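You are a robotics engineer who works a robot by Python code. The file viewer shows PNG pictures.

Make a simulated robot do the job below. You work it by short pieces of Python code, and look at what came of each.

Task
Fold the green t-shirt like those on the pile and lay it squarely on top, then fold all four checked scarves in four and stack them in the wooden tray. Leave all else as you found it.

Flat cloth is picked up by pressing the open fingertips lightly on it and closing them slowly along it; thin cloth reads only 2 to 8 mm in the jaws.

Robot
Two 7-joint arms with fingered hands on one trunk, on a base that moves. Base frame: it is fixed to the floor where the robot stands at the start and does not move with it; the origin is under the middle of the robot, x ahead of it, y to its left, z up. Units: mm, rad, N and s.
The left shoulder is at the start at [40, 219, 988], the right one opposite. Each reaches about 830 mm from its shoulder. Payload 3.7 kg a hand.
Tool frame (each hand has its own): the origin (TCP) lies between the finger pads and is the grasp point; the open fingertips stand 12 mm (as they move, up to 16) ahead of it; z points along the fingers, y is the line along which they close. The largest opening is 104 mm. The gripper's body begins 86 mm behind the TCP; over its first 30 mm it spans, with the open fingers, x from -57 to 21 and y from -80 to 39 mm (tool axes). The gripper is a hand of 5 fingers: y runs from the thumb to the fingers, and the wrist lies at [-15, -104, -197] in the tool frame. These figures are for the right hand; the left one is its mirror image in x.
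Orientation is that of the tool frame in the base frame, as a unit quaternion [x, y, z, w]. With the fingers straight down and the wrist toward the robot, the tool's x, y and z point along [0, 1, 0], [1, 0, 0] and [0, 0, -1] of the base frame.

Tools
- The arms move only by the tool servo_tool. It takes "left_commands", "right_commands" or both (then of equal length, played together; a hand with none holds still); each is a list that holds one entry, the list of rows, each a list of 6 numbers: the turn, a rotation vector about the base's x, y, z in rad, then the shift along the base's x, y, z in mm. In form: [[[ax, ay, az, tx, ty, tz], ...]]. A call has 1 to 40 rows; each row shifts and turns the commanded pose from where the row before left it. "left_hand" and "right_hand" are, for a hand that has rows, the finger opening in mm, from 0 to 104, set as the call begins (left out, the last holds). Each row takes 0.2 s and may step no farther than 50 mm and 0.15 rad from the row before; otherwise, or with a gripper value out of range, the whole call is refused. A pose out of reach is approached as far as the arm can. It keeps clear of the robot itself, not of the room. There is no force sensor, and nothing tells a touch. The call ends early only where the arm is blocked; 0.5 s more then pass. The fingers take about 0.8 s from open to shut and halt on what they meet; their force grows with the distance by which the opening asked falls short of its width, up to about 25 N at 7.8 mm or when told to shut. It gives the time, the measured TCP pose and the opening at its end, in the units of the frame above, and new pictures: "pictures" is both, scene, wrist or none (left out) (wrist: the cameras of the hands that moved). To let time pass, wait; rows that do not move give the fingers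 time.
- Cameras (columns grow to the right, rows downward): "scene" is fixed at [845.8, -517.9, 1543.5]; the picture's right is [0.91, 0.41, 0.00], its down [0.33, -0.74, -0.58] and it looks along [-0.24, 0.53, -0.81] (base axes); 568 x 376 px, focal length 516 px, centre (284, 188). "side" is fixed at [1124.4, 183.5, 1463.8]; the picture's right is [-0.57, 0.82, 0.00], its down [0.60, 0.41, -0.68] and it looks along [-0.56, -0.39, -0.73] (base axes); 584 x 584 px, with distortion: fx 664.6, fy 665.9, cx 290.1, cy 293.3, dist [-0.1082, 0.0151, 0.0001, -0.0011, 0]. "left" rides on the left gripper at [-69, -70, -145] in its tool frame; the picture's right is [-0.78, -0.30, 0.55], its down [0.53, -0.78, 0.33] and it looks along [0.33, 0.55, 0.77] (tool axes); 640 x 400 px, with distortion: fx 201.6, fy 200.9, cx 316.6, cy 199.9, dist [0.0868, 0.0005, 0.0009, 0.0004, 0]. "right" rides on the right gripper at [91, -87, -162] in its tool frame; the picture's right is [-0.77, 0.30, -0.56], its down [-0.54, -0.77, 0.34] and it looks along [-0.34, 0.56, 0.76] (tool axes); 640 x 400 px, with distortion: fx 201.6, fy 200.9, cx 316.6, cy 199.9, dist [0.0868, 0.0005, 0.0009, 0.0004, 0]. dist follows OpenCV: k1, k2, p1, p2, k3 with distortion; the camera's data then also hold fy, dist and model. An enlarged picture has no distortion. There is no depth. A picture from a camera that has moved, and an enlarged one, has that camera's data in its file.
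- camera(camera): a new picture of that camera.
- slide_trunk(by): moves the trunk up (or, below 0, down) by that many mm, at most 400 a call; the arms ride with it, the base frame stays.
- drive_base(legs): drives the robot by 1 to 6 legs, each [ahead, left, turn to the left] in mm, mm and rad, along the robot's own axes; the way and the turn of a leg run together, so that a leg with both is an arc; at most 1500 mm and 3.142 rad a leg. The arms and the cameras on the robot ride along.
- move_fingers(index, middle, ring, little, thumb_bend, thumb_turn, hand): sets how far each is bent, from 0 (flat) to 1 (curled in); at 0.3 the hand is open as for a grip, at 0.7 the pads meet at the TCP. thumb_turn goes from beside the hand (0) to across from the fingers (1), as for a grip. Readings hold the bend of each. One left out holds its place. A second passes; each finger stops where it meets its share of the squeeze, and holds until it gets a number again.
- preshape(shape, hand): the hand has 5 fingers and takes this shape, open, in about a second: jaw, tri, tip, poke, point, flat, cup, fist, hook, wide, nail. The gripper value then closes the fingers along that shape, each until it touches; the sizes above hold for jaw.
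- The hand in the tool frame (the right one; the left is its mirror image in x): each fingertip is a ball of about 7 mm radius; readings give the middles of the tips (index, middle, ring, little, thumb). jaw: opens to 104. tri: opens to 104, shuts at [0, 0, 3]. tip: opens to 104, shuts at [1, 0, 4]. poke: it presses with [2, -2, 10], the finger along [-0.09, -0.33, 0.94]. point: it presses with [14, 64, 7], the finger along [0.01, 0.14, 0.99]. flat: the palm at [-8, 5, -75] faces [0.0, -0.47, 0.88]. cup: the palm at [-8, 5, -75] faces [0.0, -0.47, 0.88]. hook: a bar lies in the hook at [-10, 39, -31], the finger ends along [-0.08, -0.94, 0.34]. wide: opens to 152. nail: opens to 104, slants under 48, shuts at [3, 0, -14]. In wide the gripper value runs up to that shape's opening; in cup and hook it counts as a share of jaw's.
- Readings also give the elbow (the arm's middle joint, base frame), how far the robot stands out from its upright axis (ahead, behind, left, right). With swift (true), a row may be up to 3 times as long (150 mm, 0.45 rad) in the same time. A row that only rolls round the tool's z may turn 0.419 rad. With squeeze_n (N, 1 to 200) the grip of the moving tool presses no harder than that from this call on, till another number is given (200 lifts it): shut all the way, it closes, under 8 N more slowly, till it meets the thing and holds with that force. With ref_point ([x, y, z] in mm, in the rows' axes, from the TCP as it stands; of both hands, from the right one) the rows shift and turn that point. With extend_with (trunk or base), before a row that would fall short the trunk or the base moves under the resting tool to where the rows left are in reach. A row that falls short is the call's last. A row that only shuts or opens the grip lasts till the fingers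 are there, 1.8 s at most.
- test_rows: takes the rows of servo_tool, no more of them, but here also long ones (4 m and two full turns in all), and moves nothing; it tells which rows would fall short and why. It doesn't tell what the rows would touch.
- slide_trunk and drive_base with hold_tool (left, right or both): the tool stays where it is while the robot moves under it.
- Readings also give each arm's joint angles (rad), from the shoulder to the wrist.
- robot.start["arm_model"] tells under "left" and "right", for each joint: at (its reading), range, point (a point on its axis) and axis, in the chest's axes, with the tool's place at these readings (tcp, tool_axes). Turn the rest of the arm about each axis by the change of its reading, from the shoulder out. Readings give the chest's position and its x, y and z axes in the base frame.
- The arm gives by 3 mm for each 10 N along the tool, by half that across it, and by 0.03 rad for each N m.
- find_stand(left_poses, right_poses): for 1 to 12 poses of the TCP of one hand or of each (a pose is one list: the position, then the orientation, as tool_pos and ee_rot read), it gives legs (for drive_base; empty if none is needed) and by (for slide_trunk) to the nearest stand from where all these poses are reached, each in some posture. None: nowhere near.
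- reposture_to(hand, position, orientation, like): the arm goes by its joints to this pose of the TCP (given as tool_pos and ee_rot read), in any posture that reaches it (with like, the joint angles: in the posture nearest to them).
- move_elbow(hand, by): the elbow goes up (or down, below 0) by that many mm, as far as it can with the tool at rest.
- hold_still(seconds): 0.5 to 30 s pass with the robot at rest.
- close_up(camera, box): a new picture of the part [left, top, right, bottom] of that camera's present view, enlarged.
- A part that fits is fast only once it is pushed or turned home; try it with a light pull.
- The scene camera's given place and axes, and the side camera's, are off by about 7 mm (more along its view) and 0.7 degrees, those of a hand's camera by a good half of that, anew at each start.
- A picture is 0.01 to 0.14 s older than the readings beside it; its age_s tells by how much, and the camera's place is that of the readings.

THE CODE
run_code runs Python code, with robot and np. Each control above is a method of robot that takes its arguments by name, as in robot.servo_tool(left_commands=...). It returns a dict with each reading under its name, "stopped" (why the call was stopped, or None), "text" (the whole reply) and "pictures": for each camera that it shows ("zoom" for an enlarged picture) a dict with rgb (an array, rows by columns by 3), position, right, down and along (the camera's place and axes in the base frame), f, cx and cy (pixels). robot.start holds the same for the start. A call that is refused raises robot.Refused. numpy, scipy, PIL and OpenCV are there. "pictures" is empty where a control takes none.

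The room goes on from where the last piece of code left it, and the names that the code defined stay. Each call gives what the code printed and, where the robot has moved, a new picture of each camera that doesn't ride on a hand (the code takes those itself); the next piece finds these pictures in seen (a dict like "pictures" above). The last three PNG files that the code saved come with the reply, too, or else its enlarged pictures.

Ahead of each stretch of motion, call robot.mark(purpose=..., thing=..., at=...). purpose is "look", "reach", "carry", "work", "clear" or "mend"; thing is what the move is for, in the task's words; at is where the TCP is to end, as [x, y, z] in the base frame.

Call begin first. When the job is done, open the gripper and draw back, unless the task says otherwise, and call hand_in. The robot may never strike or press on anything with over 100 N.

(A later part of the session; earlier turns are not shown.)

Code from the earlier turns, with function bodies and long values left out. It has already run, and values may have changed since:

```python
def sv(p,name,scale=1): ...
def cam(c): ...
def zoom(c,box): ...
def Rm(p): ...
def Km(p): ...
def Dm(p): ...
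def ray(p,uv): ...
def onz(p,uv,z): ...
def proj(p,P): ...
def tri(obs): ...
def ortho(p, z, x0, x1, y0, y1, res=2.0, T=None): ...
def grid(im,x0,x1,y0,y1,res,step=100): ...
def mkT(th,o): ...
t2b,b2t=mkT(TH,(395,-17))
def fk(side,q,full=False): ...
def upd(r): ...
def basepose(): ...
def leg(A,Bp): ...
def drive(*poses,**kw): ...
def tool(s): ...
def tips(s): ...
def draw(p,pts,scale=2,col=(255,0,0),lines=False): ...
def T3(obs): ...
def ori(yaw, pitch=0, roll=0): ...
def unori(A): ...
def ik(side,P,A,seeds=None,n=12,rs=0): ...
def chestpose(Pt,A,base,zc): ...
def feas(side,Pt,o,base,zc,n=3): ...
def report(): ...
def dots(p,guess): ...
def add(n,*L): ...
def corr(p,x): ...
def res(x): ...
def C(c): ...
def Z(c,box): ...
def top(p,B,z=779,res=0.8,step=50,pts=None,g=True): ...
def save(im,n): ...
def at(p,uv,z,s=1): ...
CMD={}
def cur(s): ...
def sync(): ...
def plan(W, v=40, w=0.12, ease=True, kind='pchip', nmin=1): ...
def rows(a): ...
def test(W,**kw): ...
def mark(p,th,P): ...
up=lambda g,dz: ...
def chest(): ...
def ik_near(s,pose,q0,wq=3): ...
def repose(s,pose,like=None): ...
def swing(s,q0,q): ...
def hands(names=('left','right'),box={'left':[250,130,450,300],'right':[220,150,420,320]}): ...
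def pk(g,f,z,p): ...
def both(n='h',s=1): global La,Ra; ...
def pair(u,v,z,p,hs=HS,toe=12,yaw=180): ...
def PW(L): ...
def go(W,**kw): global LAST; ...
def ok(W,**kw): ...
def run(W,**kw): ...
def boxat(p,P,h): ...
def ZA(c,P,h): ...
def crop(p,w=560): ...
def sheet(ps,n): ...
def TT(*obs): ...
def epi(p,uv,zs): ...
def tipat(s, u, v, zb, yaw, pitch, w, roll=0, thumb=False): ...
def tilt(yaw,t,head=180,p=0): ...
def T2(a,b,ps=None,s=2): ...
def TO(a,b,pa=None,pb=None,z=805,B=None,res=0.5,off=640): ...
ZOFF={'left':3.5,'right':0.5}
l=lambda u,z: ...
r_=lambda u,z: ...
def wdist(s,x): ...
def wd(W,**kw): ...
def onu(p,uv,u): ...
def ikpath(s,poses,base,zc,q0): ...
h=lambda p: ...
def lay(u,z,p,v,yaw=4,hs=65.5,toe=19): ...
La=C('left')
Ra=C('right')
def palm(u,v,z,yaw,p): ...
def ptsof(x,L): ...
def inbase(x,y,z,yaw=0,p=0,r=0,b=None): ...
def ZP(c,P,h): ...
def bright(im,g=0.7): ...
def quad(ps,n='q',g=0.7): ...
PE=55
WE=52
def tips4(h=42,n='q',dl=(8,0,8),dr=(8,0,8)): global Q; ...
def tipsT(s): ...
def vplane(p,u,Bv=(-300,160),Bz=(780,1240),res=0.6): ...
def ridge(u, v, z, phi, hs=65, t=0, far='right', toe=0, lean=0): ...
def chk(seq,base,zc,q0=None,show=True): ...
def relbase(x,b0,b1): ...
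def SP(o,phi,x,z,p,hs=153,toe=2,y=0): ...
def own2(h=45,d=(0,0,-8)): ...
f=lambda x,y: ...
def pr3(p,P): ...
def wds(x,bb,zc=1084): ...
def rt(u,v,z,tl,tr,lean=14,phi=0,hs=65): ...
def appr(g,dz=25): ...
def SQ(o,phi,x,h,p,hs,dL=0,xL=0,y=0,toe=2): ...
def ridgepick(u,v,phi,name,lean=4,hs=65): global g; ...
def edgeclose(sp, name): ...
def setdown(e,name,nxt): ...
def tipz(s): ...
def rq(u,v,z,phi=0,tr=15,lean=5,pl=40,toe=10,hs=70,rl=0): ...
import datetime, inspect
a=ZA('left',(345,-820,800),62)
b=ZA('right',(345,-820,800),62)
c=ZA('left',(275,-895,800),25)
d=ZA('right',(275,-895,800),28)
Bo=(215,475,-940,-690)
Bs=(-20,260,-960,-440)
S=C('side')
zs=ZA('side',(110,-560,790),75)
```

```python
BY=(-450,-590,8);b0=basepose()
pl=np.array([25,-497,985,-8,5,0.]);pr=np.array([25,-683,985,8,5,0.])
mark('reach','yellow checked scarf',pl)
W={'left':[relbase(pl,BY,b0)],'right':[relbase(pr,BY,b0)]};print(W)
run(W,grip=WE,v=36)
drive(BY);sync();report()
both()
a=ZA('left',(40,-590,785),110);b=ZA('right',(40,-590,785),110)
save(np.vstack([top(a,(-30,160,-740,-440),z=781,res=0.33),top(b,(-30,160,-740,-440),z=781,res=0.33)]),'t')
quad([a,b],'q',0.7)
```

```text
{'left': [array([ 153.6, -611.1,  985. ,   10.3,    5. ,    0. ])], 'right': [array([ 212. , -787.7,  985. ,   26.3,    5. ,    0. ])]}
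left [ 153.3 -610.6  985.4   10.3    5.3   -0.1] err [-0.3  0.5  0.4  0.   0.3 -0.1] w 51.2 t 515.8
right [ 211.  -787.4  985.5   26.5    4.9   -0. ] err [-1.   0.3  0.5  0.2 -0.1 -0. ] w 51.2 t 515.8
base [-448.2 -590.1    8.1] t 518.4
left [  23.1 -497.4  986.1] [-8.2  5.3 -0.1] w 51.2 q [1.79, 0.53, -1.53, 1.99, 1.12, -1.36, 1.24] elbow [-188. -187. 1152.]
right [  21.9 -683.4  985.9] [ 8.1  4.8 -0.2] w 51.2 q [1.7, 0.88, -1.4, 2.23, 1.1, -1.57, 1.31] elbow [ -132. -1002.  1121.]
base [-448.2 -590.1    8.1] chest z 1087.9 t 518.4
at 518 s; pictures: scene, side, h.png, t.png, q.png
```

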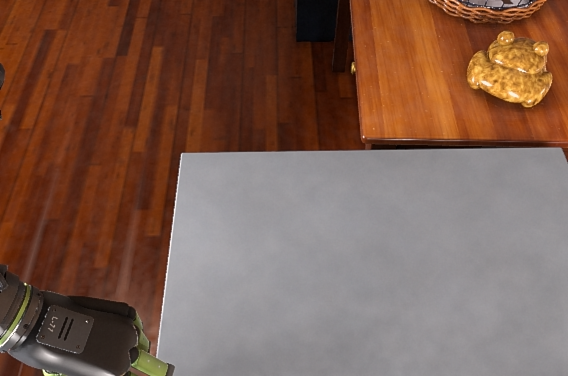

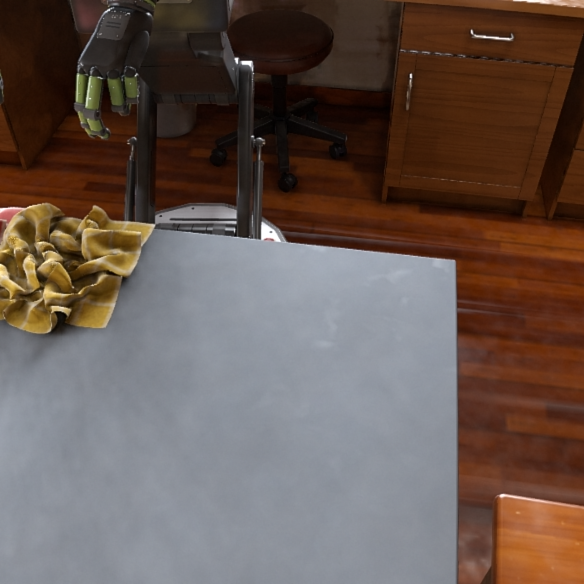

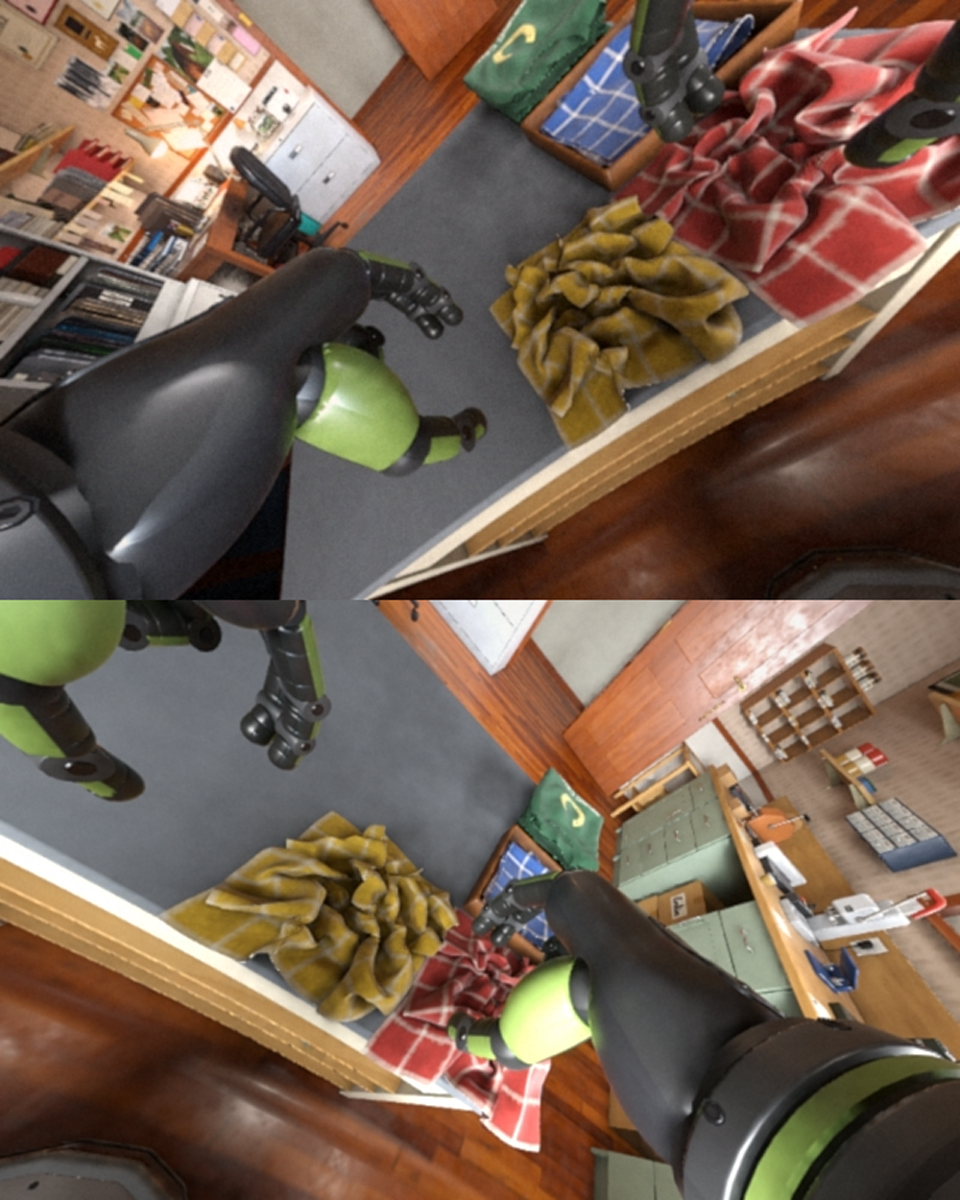

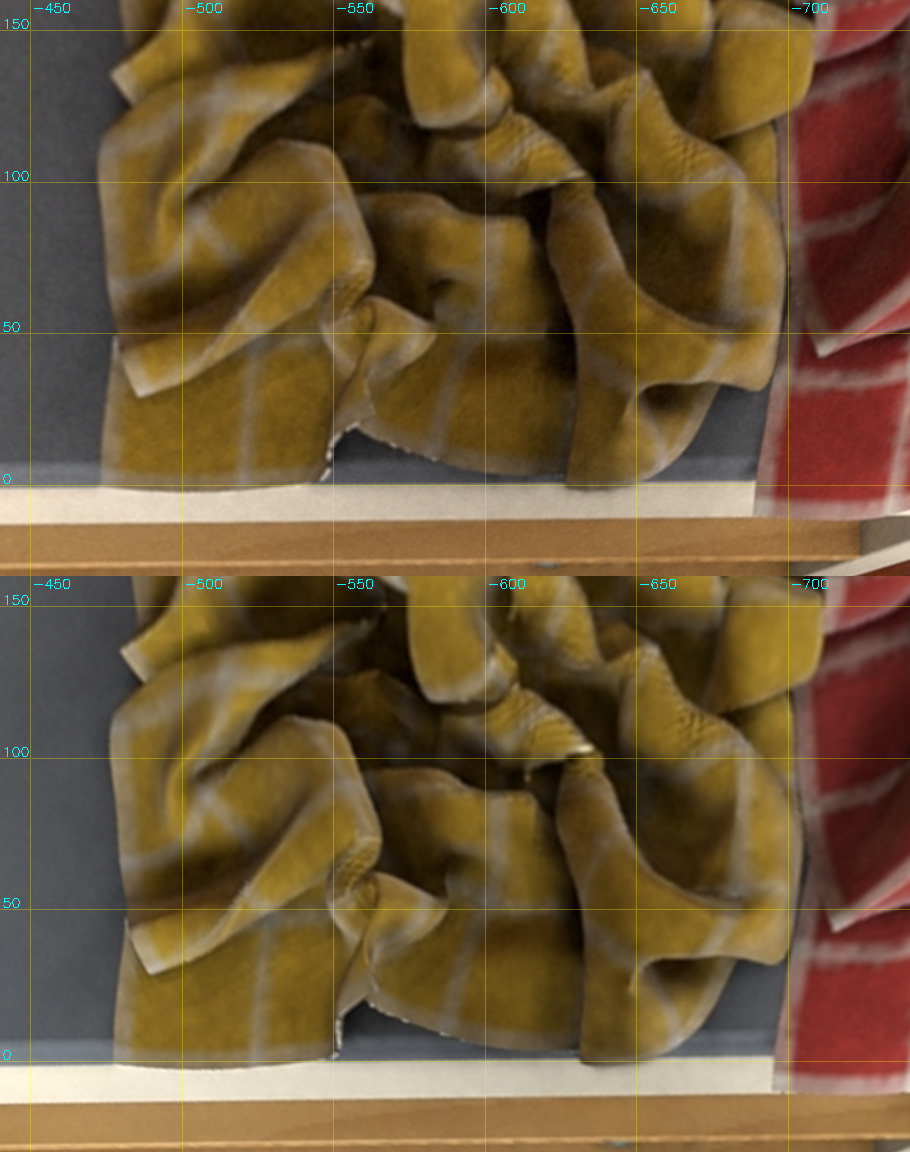

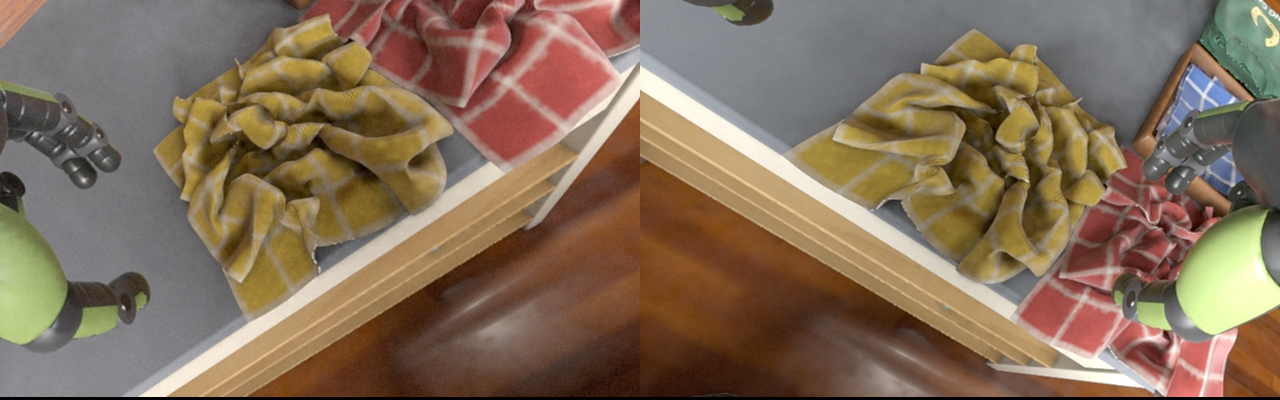

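```python
a=ZA('left',(35,-665,785),36);b=ZA('right',(35,-665,785),34)
c=ZA('left',(30,-520,785),36);d=ZA('right',(30,-520,785),36)
quad([a,b,c,d],'q',0.55)
save(np.vstack([bright(top(a,(-20,110,-720,-600),z=781,res=0.2,step=20),0.6),]),'t1')
save(np.vstack([bright(top(b,(-20,110,-720,-600),z=781,res=0.2,step=20),0.6),]),'t2')
```

```text
at 518 s; pictures: q.png, t1.png, t2.png
```

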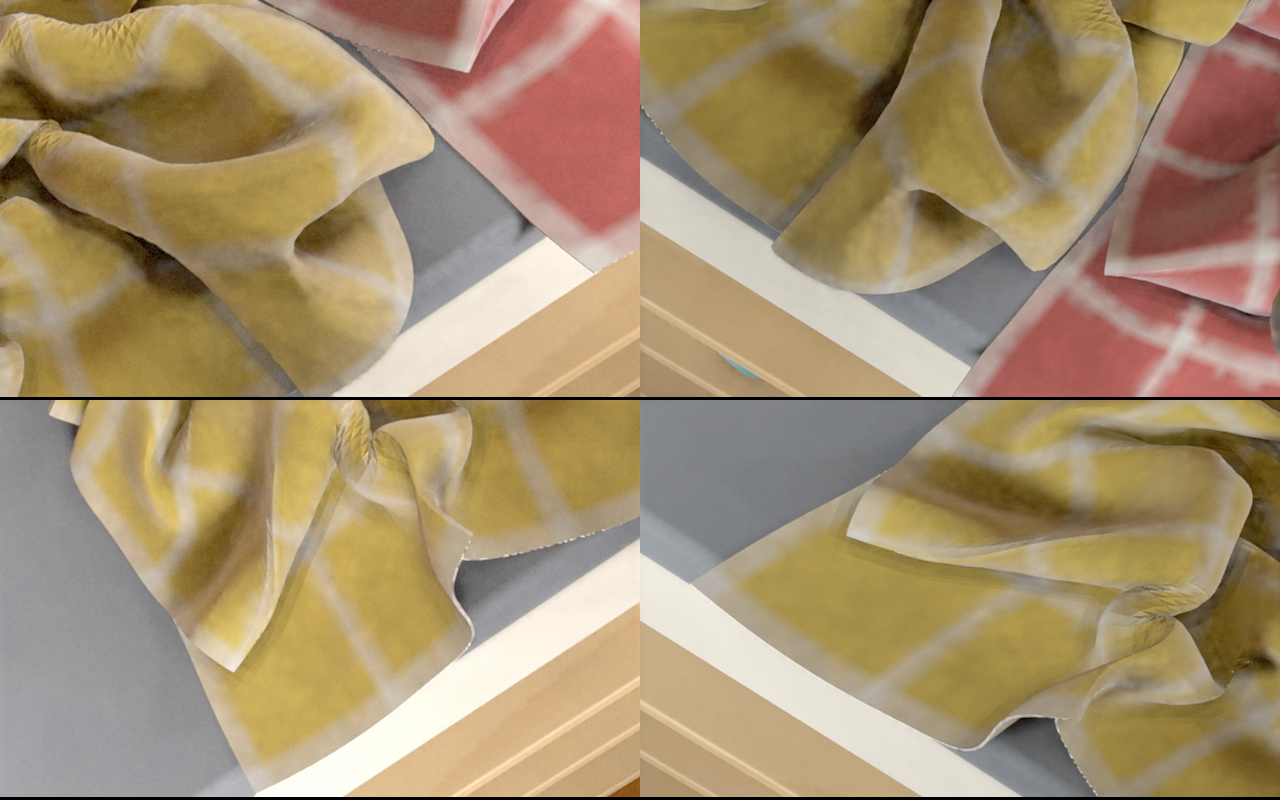

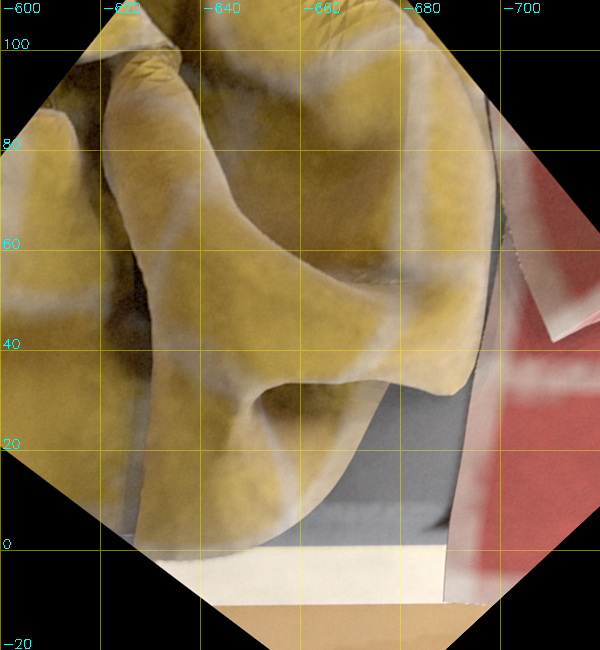

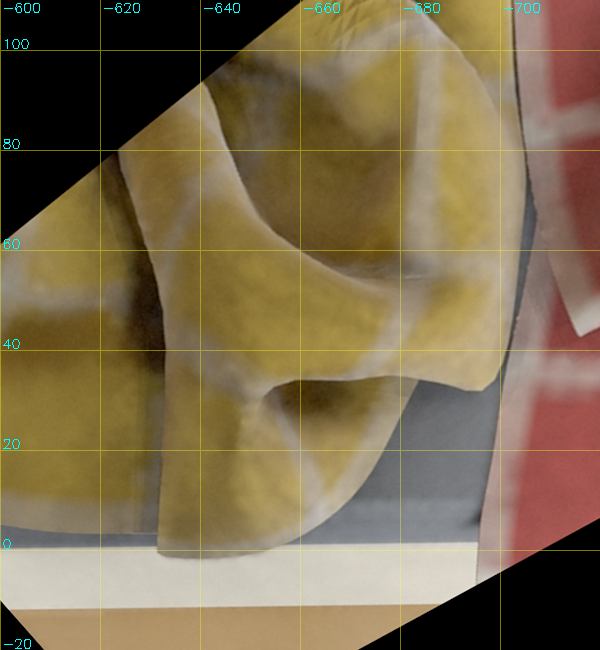

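```python
YA0,YB0,YC0,YD0=a,b,c,d;LY0,RY0=La,Ra
gl=tipat('left',17,-499,776.5,-8,PE,WE);gr=tipat('right',18,-665,776.5,8,PE,WE)
print(gl,gr)
run({'left':appr(gl)[:2],'right':appr(gr)[:2]},v=30)
both()
a=ZA('left',(35,-665,795),45);b=ZA('right',(35,-665,795),50)
c=ZA('left',(30,-520,785),50);d=ZA('right',(30,-520,785),45)
quad([a,b,c,d],'q',0.55)
```

```text
[  -5.6 -498.3  761.9   -8.    55.     0. ] [  -4.6 -665.7  758.9    8.    55.     0. ]
left [  -2.9 -499.1  834.    -8.    40.1    0.2] err [-0.2 -0.7  0.1 -0.   0.1  0.2] w 51.2 t 520.4
right [  -1.5 -665.7  829.9    8.3   40.1   -0.1] err [ 0.1 -0.1 -1.   0.3  0.1 -0.1] w 51.4 t 520.4
at 520 s; pictures: scene, side, h.png, q.png
```

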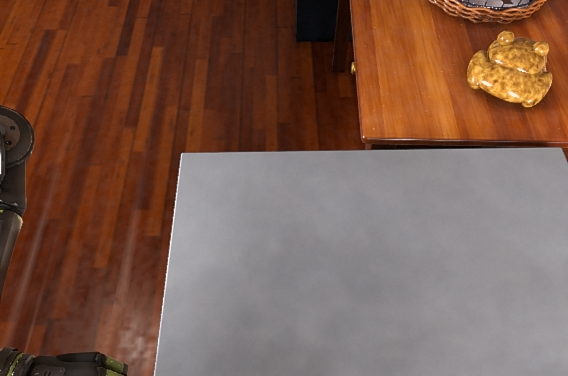

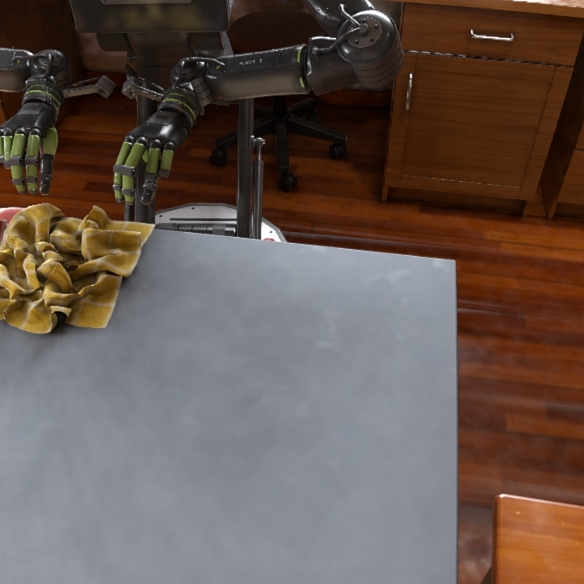

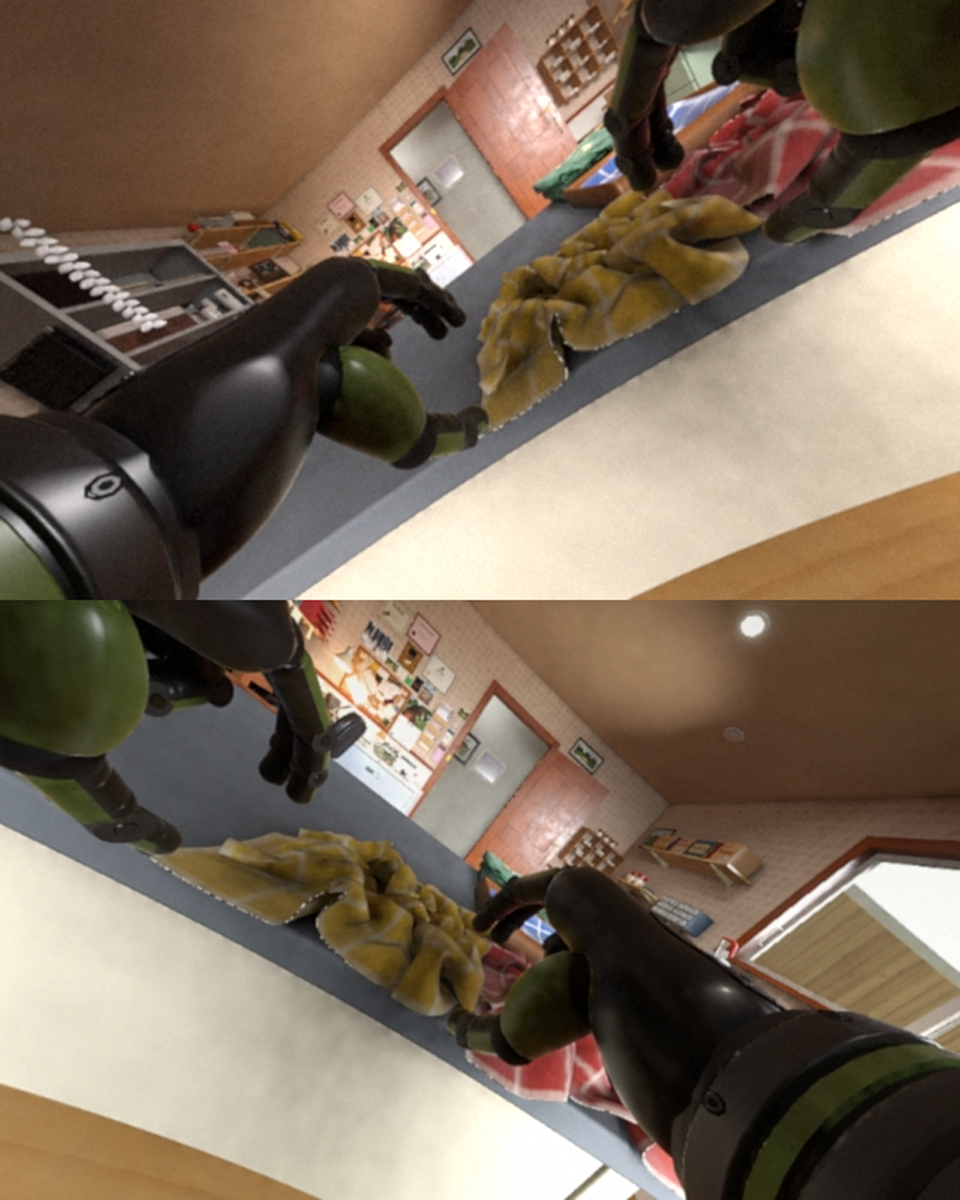

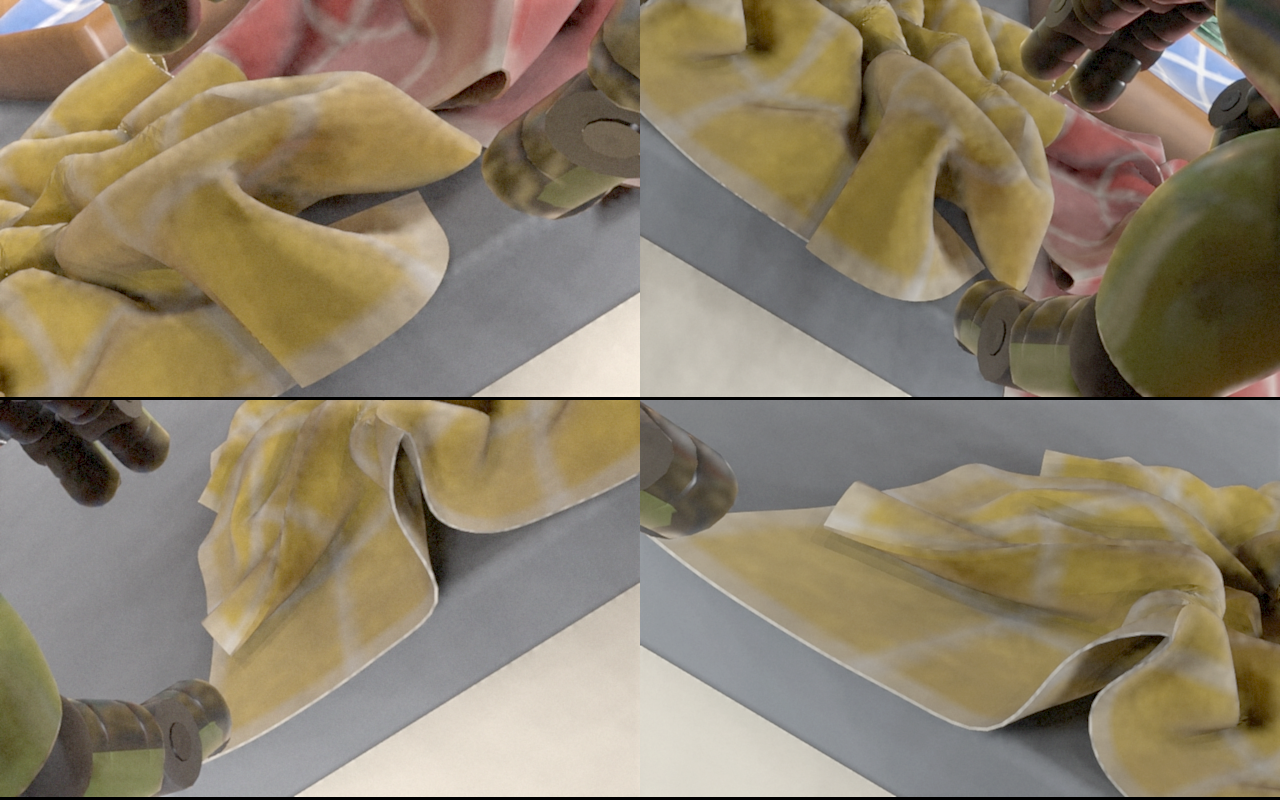

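```python
YA1,YB1,YC1,YD1=a,b,c,d
print('nose1',TT((a,(303,386)),(b,(807-640,247)),(YB0,(773-640,247))))
print('apex',TT((a,(228,175)),(b,(952-640,135)),(YA0,(292,255)),(YB0,(912-640,190))))
print('nose2',TT((a,(480,152)),(YA0,(433,148)),(YB0,(1040-640,270))))
for z in (779,781): print('corner',b2t(onz(a,np.array((418,192.)),z)).round(1),b2t(onz(a,np.array((330,228.)),z)).round(1),b2t(onz(a,np.array((447,250.)),z)).round(1))
print('L corner',b2t(onz(YD0,np.array((692-640,583-400.)),779)).round(1),b2t(onz(YC0,np.array((255,795-400.)),779)).round(1))
print('Lnose',TT((c,(230,657-400)),(d,(825-640,527-400)),(YC0,(235,670-400)),(YD0,(848-640,535-400))))
e=ZA('left',(38,-672,785),22);g=ZA('right',(38,-672,785),26)
quad([e,g],'q',0.5)
save(bright(top(a,(-20,110,-720,-600),z=779.5,res=0.2,step=20),0.55),'t1')
```

```text
nose1 (array([  -0.2, -631. ,  781.5]), [2.2, 1.5, 1.1])
apex (array([  18.9, -645.2,  819. ]), [0.9, 1.1, 3.6, 2.9])
nose2 (array([  30.9, -692.9,  786.1]), [0.5, 3.5, 3.6])
corner [[  44.7 -686.3  779. ]] [[  53.5 -671.   779. ]] [[  19.1 -672.   779. ]]
corner [[  41.2 -684.4  781. ]] [[  49.8 -669.4  781. ]] [[  16.  -670.4  781. ]]
L corner [[  -0.3 -477.1  779. ]] [[  -0.5 -472.4  779. ]]
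Lnose (array([  27.8, -489.8,  785.4]), [1.8, 1.9, 2.0, 1.4])
at 520 s; pictures: q.png, t1.png
```

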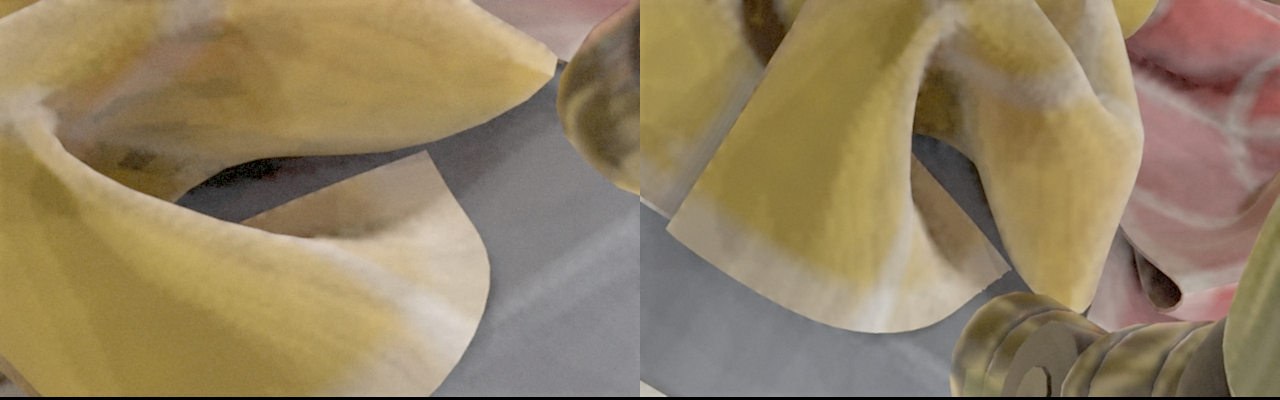

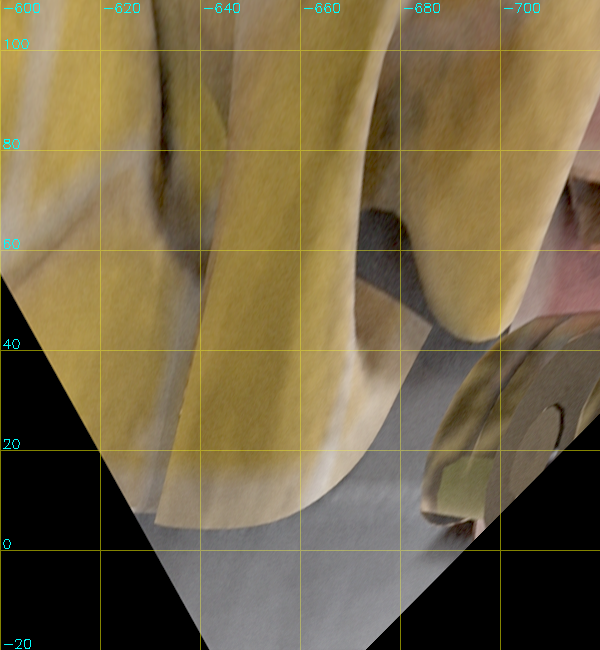

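```python
print(b2t(onz(g,np.array((1010-640,272.)),779)).round(1),b2t(onz(g,np.array((915-640,165.)),779)).round(1),ZOFF)
t0=tipat('right',12,-676,790,8,40,WE,thumb=True);t1=tipat('right',31,-675,783,8,40,WE,thumb=True)
print(t0,t1,cur('right'))
mark('reach','yellow checked scarf',t1)
run({'right':[t0,t1]},v=14)
e=ZA('left',(30,-672,788),34);g=ZA('right',(30,-672,788),38)
quad([e,g],'q',0.5)
```

```text
[[  38.5 -686.5  779. ]] [[  50.  -666.1  779. ]] {'left': 3.5, 'right': 0.5}
[  35.5 -672.7  821.3    8.    40.     0. ] [  54.5 -671.7  814.3    8.    40.     0. ] [  -1.5 -665.7  829.9    8.3   40.1   -0.1]
right [  54.5 -672.1  814.4    8.1   40.2    0.2] err [ 0.  -0.4  0.1  0.1  0.2  0.2] w 51.4 t 522.0
at 522 s; pictures: scene, side, q.png
```

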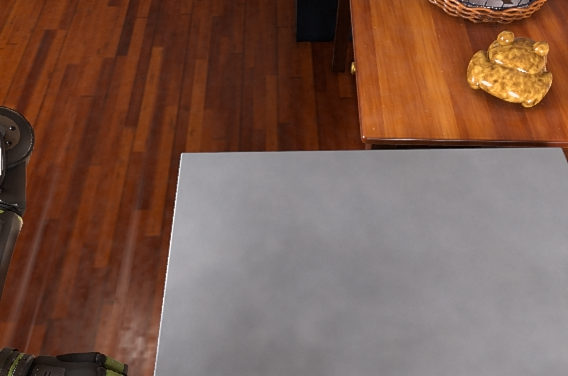

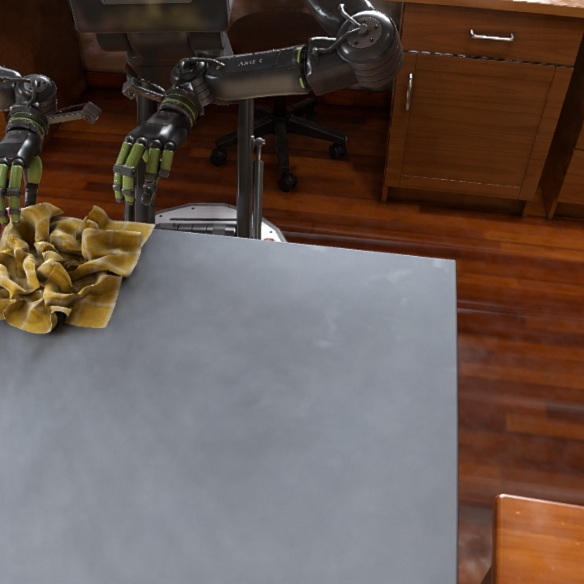

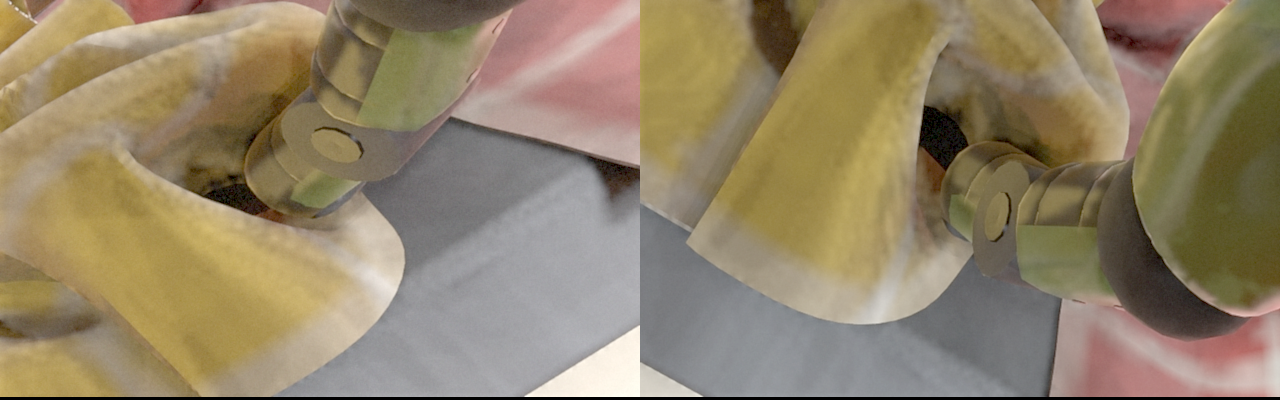

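```python
t2=tipat('right',33,-673.5,776.5,8,40,WE,thumb=True);t3=tipat('right',22,-674,776.5,8,40,WE,thumb=True);t4=tipat('right',10,-672,776.5,8,40,WE,thumb=True)
mark('work','yellow checked scarf',t4)
run({'right':[t2]},v=8,ease=False)
run({'right':[t3,t4]},v=8,ease=False)
e=ZA('left',(20,-672,788),36);g=ZA('right',(20,-672,788),42)
quad([e,g],'q',0.5)
```

```text
right [  56.3 -671.   809.2    8.1   40.1   -0. ] err [-0.3 -0.8  1.4  0.1  0.1 -0. ] w 50.4 t 522.6
right [  34.4 -668.9  809.3    8.    40.3    0.1] err [ 0.9 -0.2  1.5  0.   0.3  0.1] w 51.0 t 523.6
at 524 s; pictures: scene, side, q.png
```

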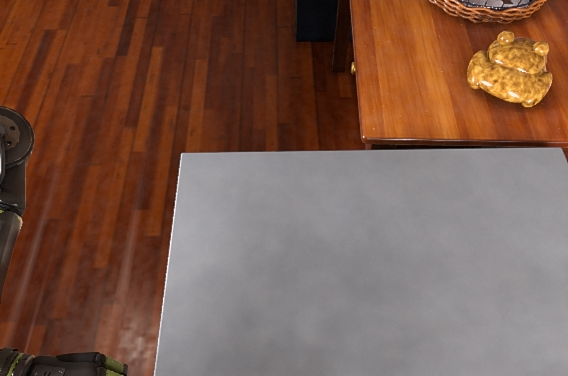

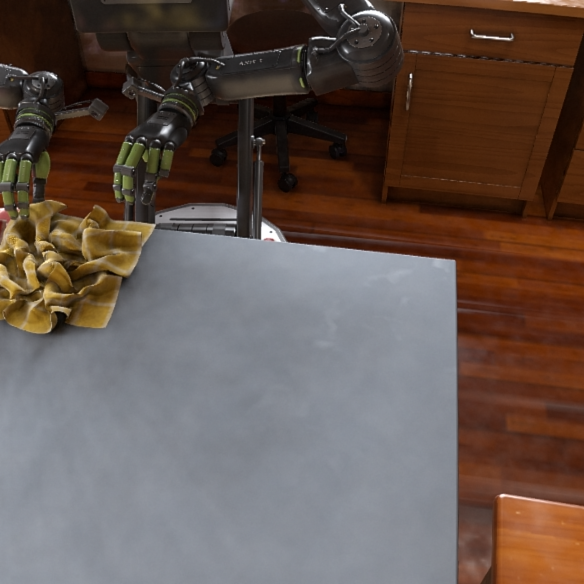

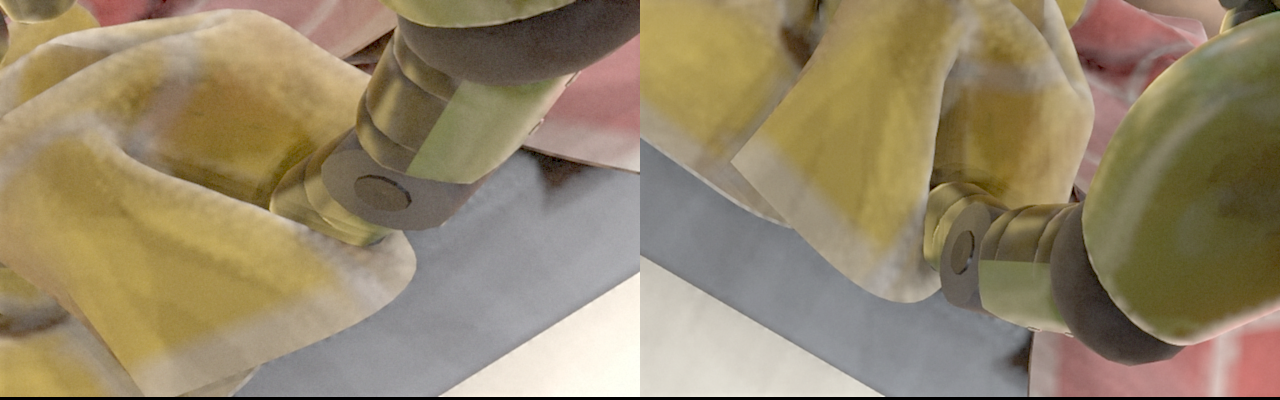

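```python
gr=tipat('right',16,-668,776.5,8,PE,WE)
mark('reach','yellow checked scarf',gr)
run({'right':[t4+[-6,-4,14,0,0,0],gr+[0,-3,62,0,-10,0]]},v=18)
a=ZA('left',(20,-668,792),42);b=ZA('right',(20,-668,792),46)
quad([a,b],'q',0.5)
save(np.hstack([bright(top(p,(-30,90,-720,-600),z=779.5,res=0.2,step=20),0.55) for p in (a,b)]),'t1')
```

```text
right [  -5.7 -672.4  820.1    7.9   45.     0.3] err [ 0.9 -0.7 -0.8 -0.1  0.   0.3] w 53.1 t 525.5
at 526 s; pictures: scene, side, q.png, t1.png
```

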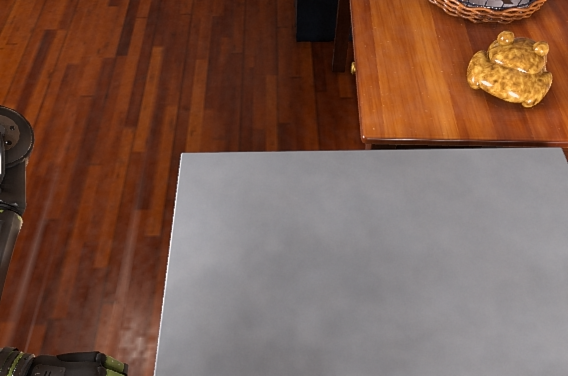

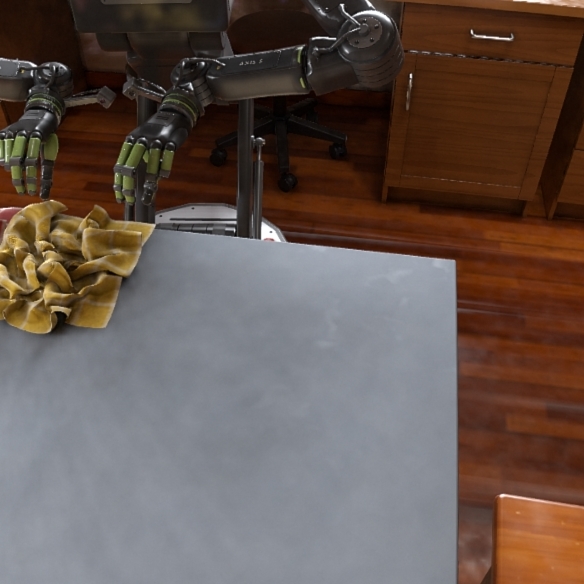

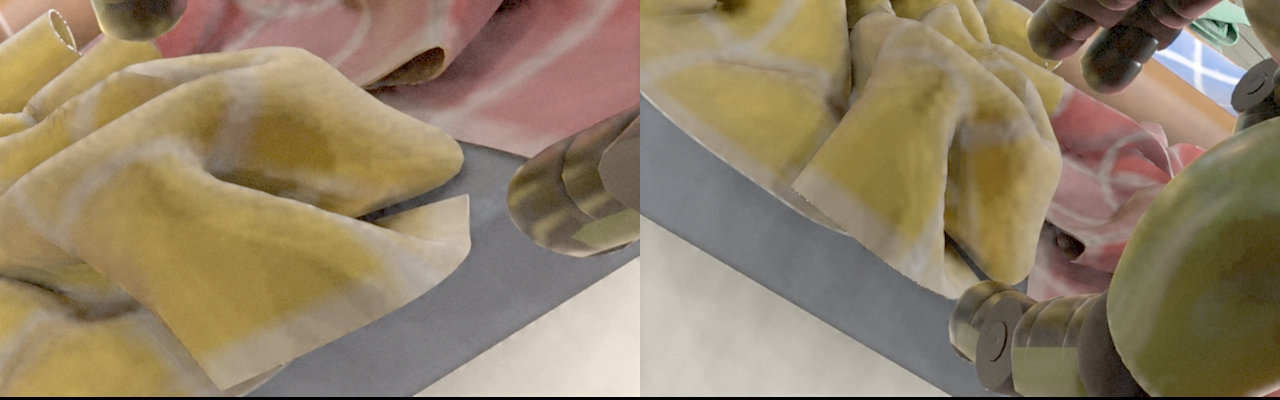

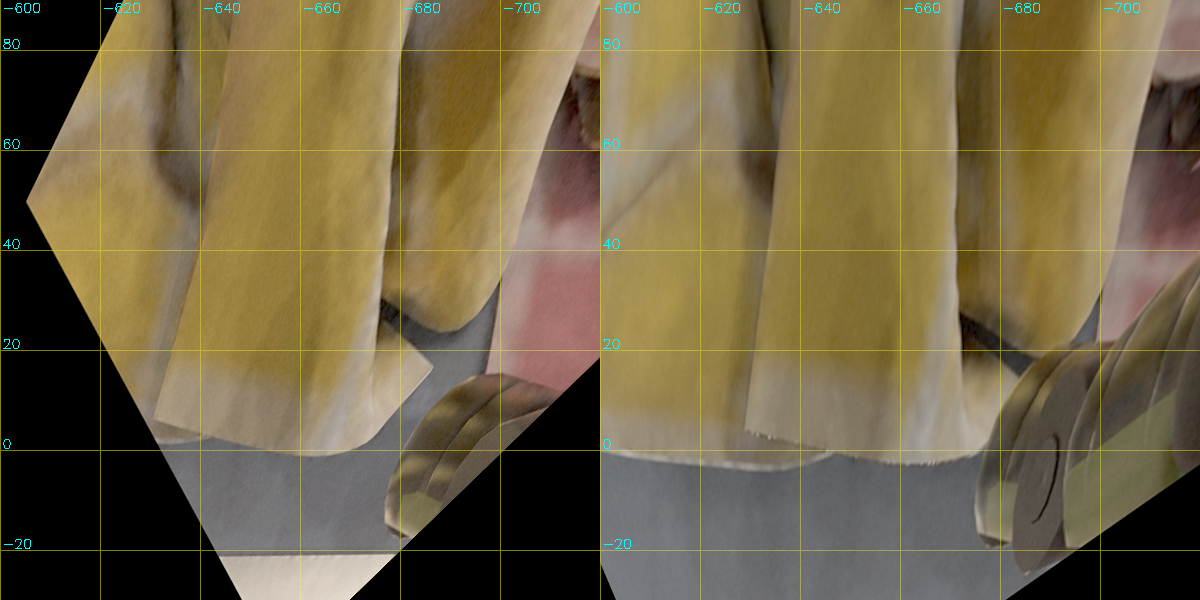

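```python
tp=tipat('right',11,-675,776.5,8,40,WE,thumb=True)
gl=tipat('left',17,-498,776.5,-8,PE,WE)
mark('reach','yellow checked scarf',gl)
run({'left':[gl+[2,0,42,0,-7,0],up(gl,16)],'right':[tp+[-12,-3,16,0,0,0],up(tp,7)]},v=18)
run({'left':[gl],'right':[tp]},v=9,ease=False)
gl2=tipat('left',1,-498,776.5,-8,PE,WE)
run({'left':[gl2]},v=9,ease=False)
e=ZA('right',(15,-672,788),40);g=ZA('left',(15,-672,788),40);c=ZA('left',(0,-498,778),36);d=ZA('right',(0,-498,778),40)
quad([c,e,d,g],'q',0.5)
```

```text
left [  -6.  -497.8  777.9   -7.8   55.2   -0.1] err [-0.4 -0.5  0.   0.2  0.2 -0.1] w 51.2 t 527.0
right [  35.9 -672.   814.1    8.1   40.     0. ] err [ 1.4 -0.3 -0.7  0.1 -0.   0. ] w 53.1 t 527.0
left [  -5.9 -497.8  763.5   -8.    55.3    0.1] err [-0.3 -0.4  1.6  0.   0.3  0.1] w 52.3 t 527.9
right [  34.9 -672.5  809.     8.    40.     0.2] err [ 0.4 -0.8  1.2  0.   0.   0.2] w 51.2 t 527.9
left [ -22.  -497.5  762.5   -7.8   55.2   -0.1] err [-0.4 -0.1  0.6  0.2  0.2 -0.1] w 52.1 t 528.8
at 529 s; pictures: scene, side, q.png
```

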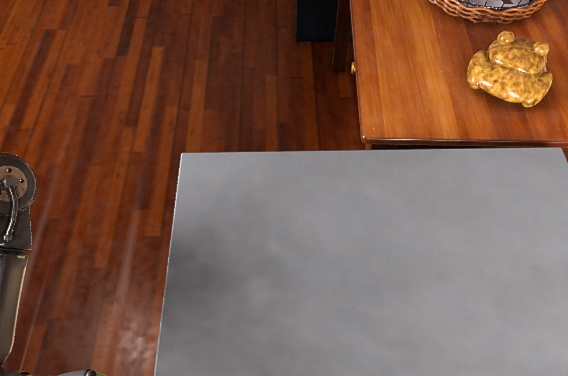

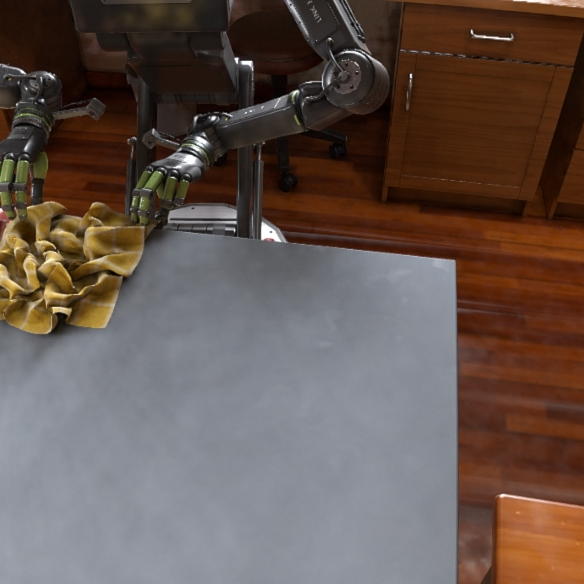

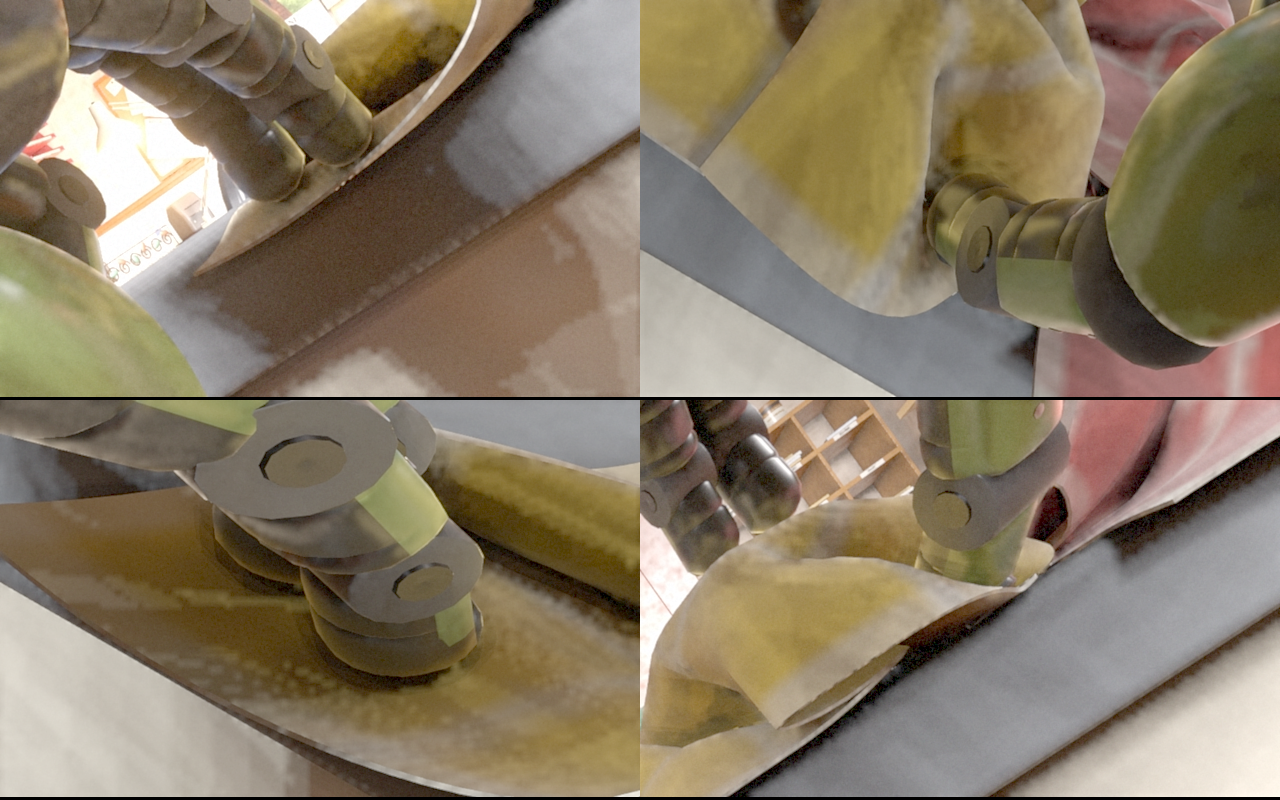

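```python
edgeclose({'left':(-498,-8)},'yellow')
l0=CMD['left'].copy()
mark('work','yellow checked scarf',(-2,-368,800))
run({'left':[l0+[2,25,8,0,-8,0]]},grip=0,sq=10,v=16)
c=ZA('left',cur('left')[:3],36);d=ZA('right',cur('left')[:3],44)
quad([c,d],'q',0.5)
```

```text
left [ -12.9 -498.8  775.    -7.8   55.2   -0.1] err [ 0.2 -0.2 -0.1  0.2  0.2 -0.1] w 23.1 t 530.7
left [ -10.2 -499.3  790.1   -7.9   55.2    0. ] err [ 0.3 -0.7  0.1  0.1  0.2  0. ] w 0.0 t 532.1
left [  -8.7 -474.1  797.4   -8.    47.     0.1] err [-0.2 -0.6 -0.6 -0.  -0.   0.1] w 0.0 t 533.2
at 533 s; pictures: scene, side, q.png
```

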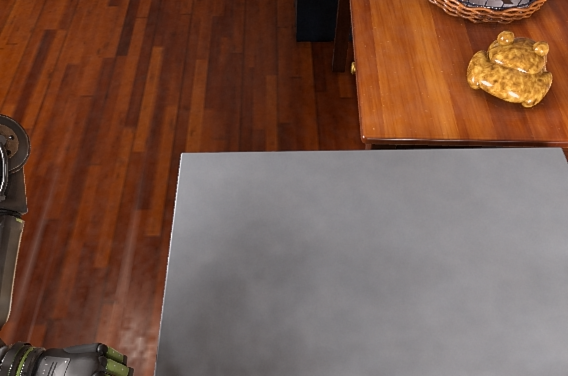

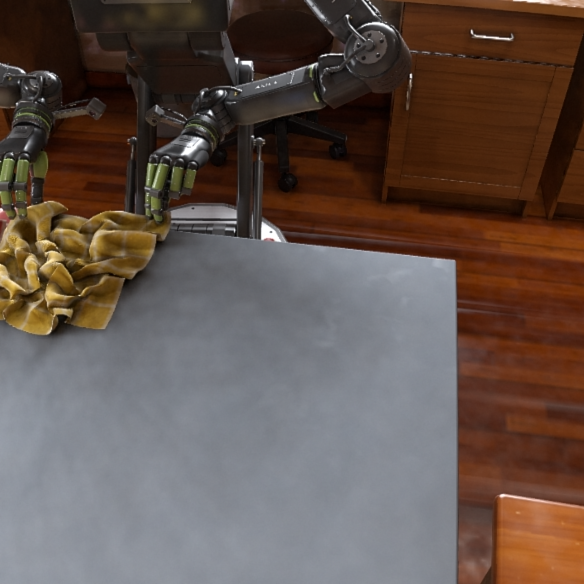

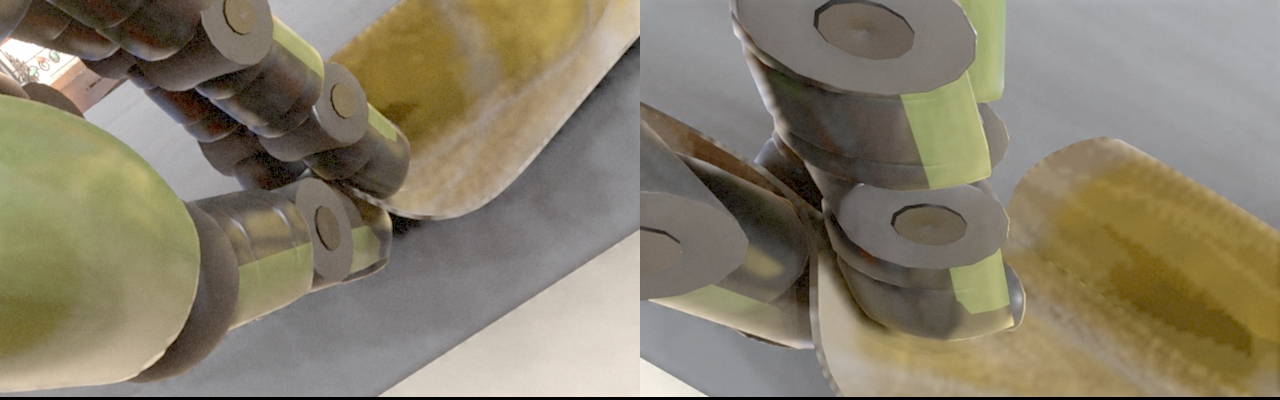

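```python
run({'left':[np.array([4,-372,806,-8,40,0.])]},v=24)
both()
e=ZA('right',(15,-660,788),55);g=ZA('left',(15,-660,788),55)
quad([g,e],'q',0.5)
```

```text
left [   4.5 -372.5  805.4   -8.    39.9   -0. ] err [ 0.5 -0.5 -0.6  0.  -0.1 -0. ] w 0.0 t 535.2
at 535 s; pictures: scene, side, h.png, q.png
```

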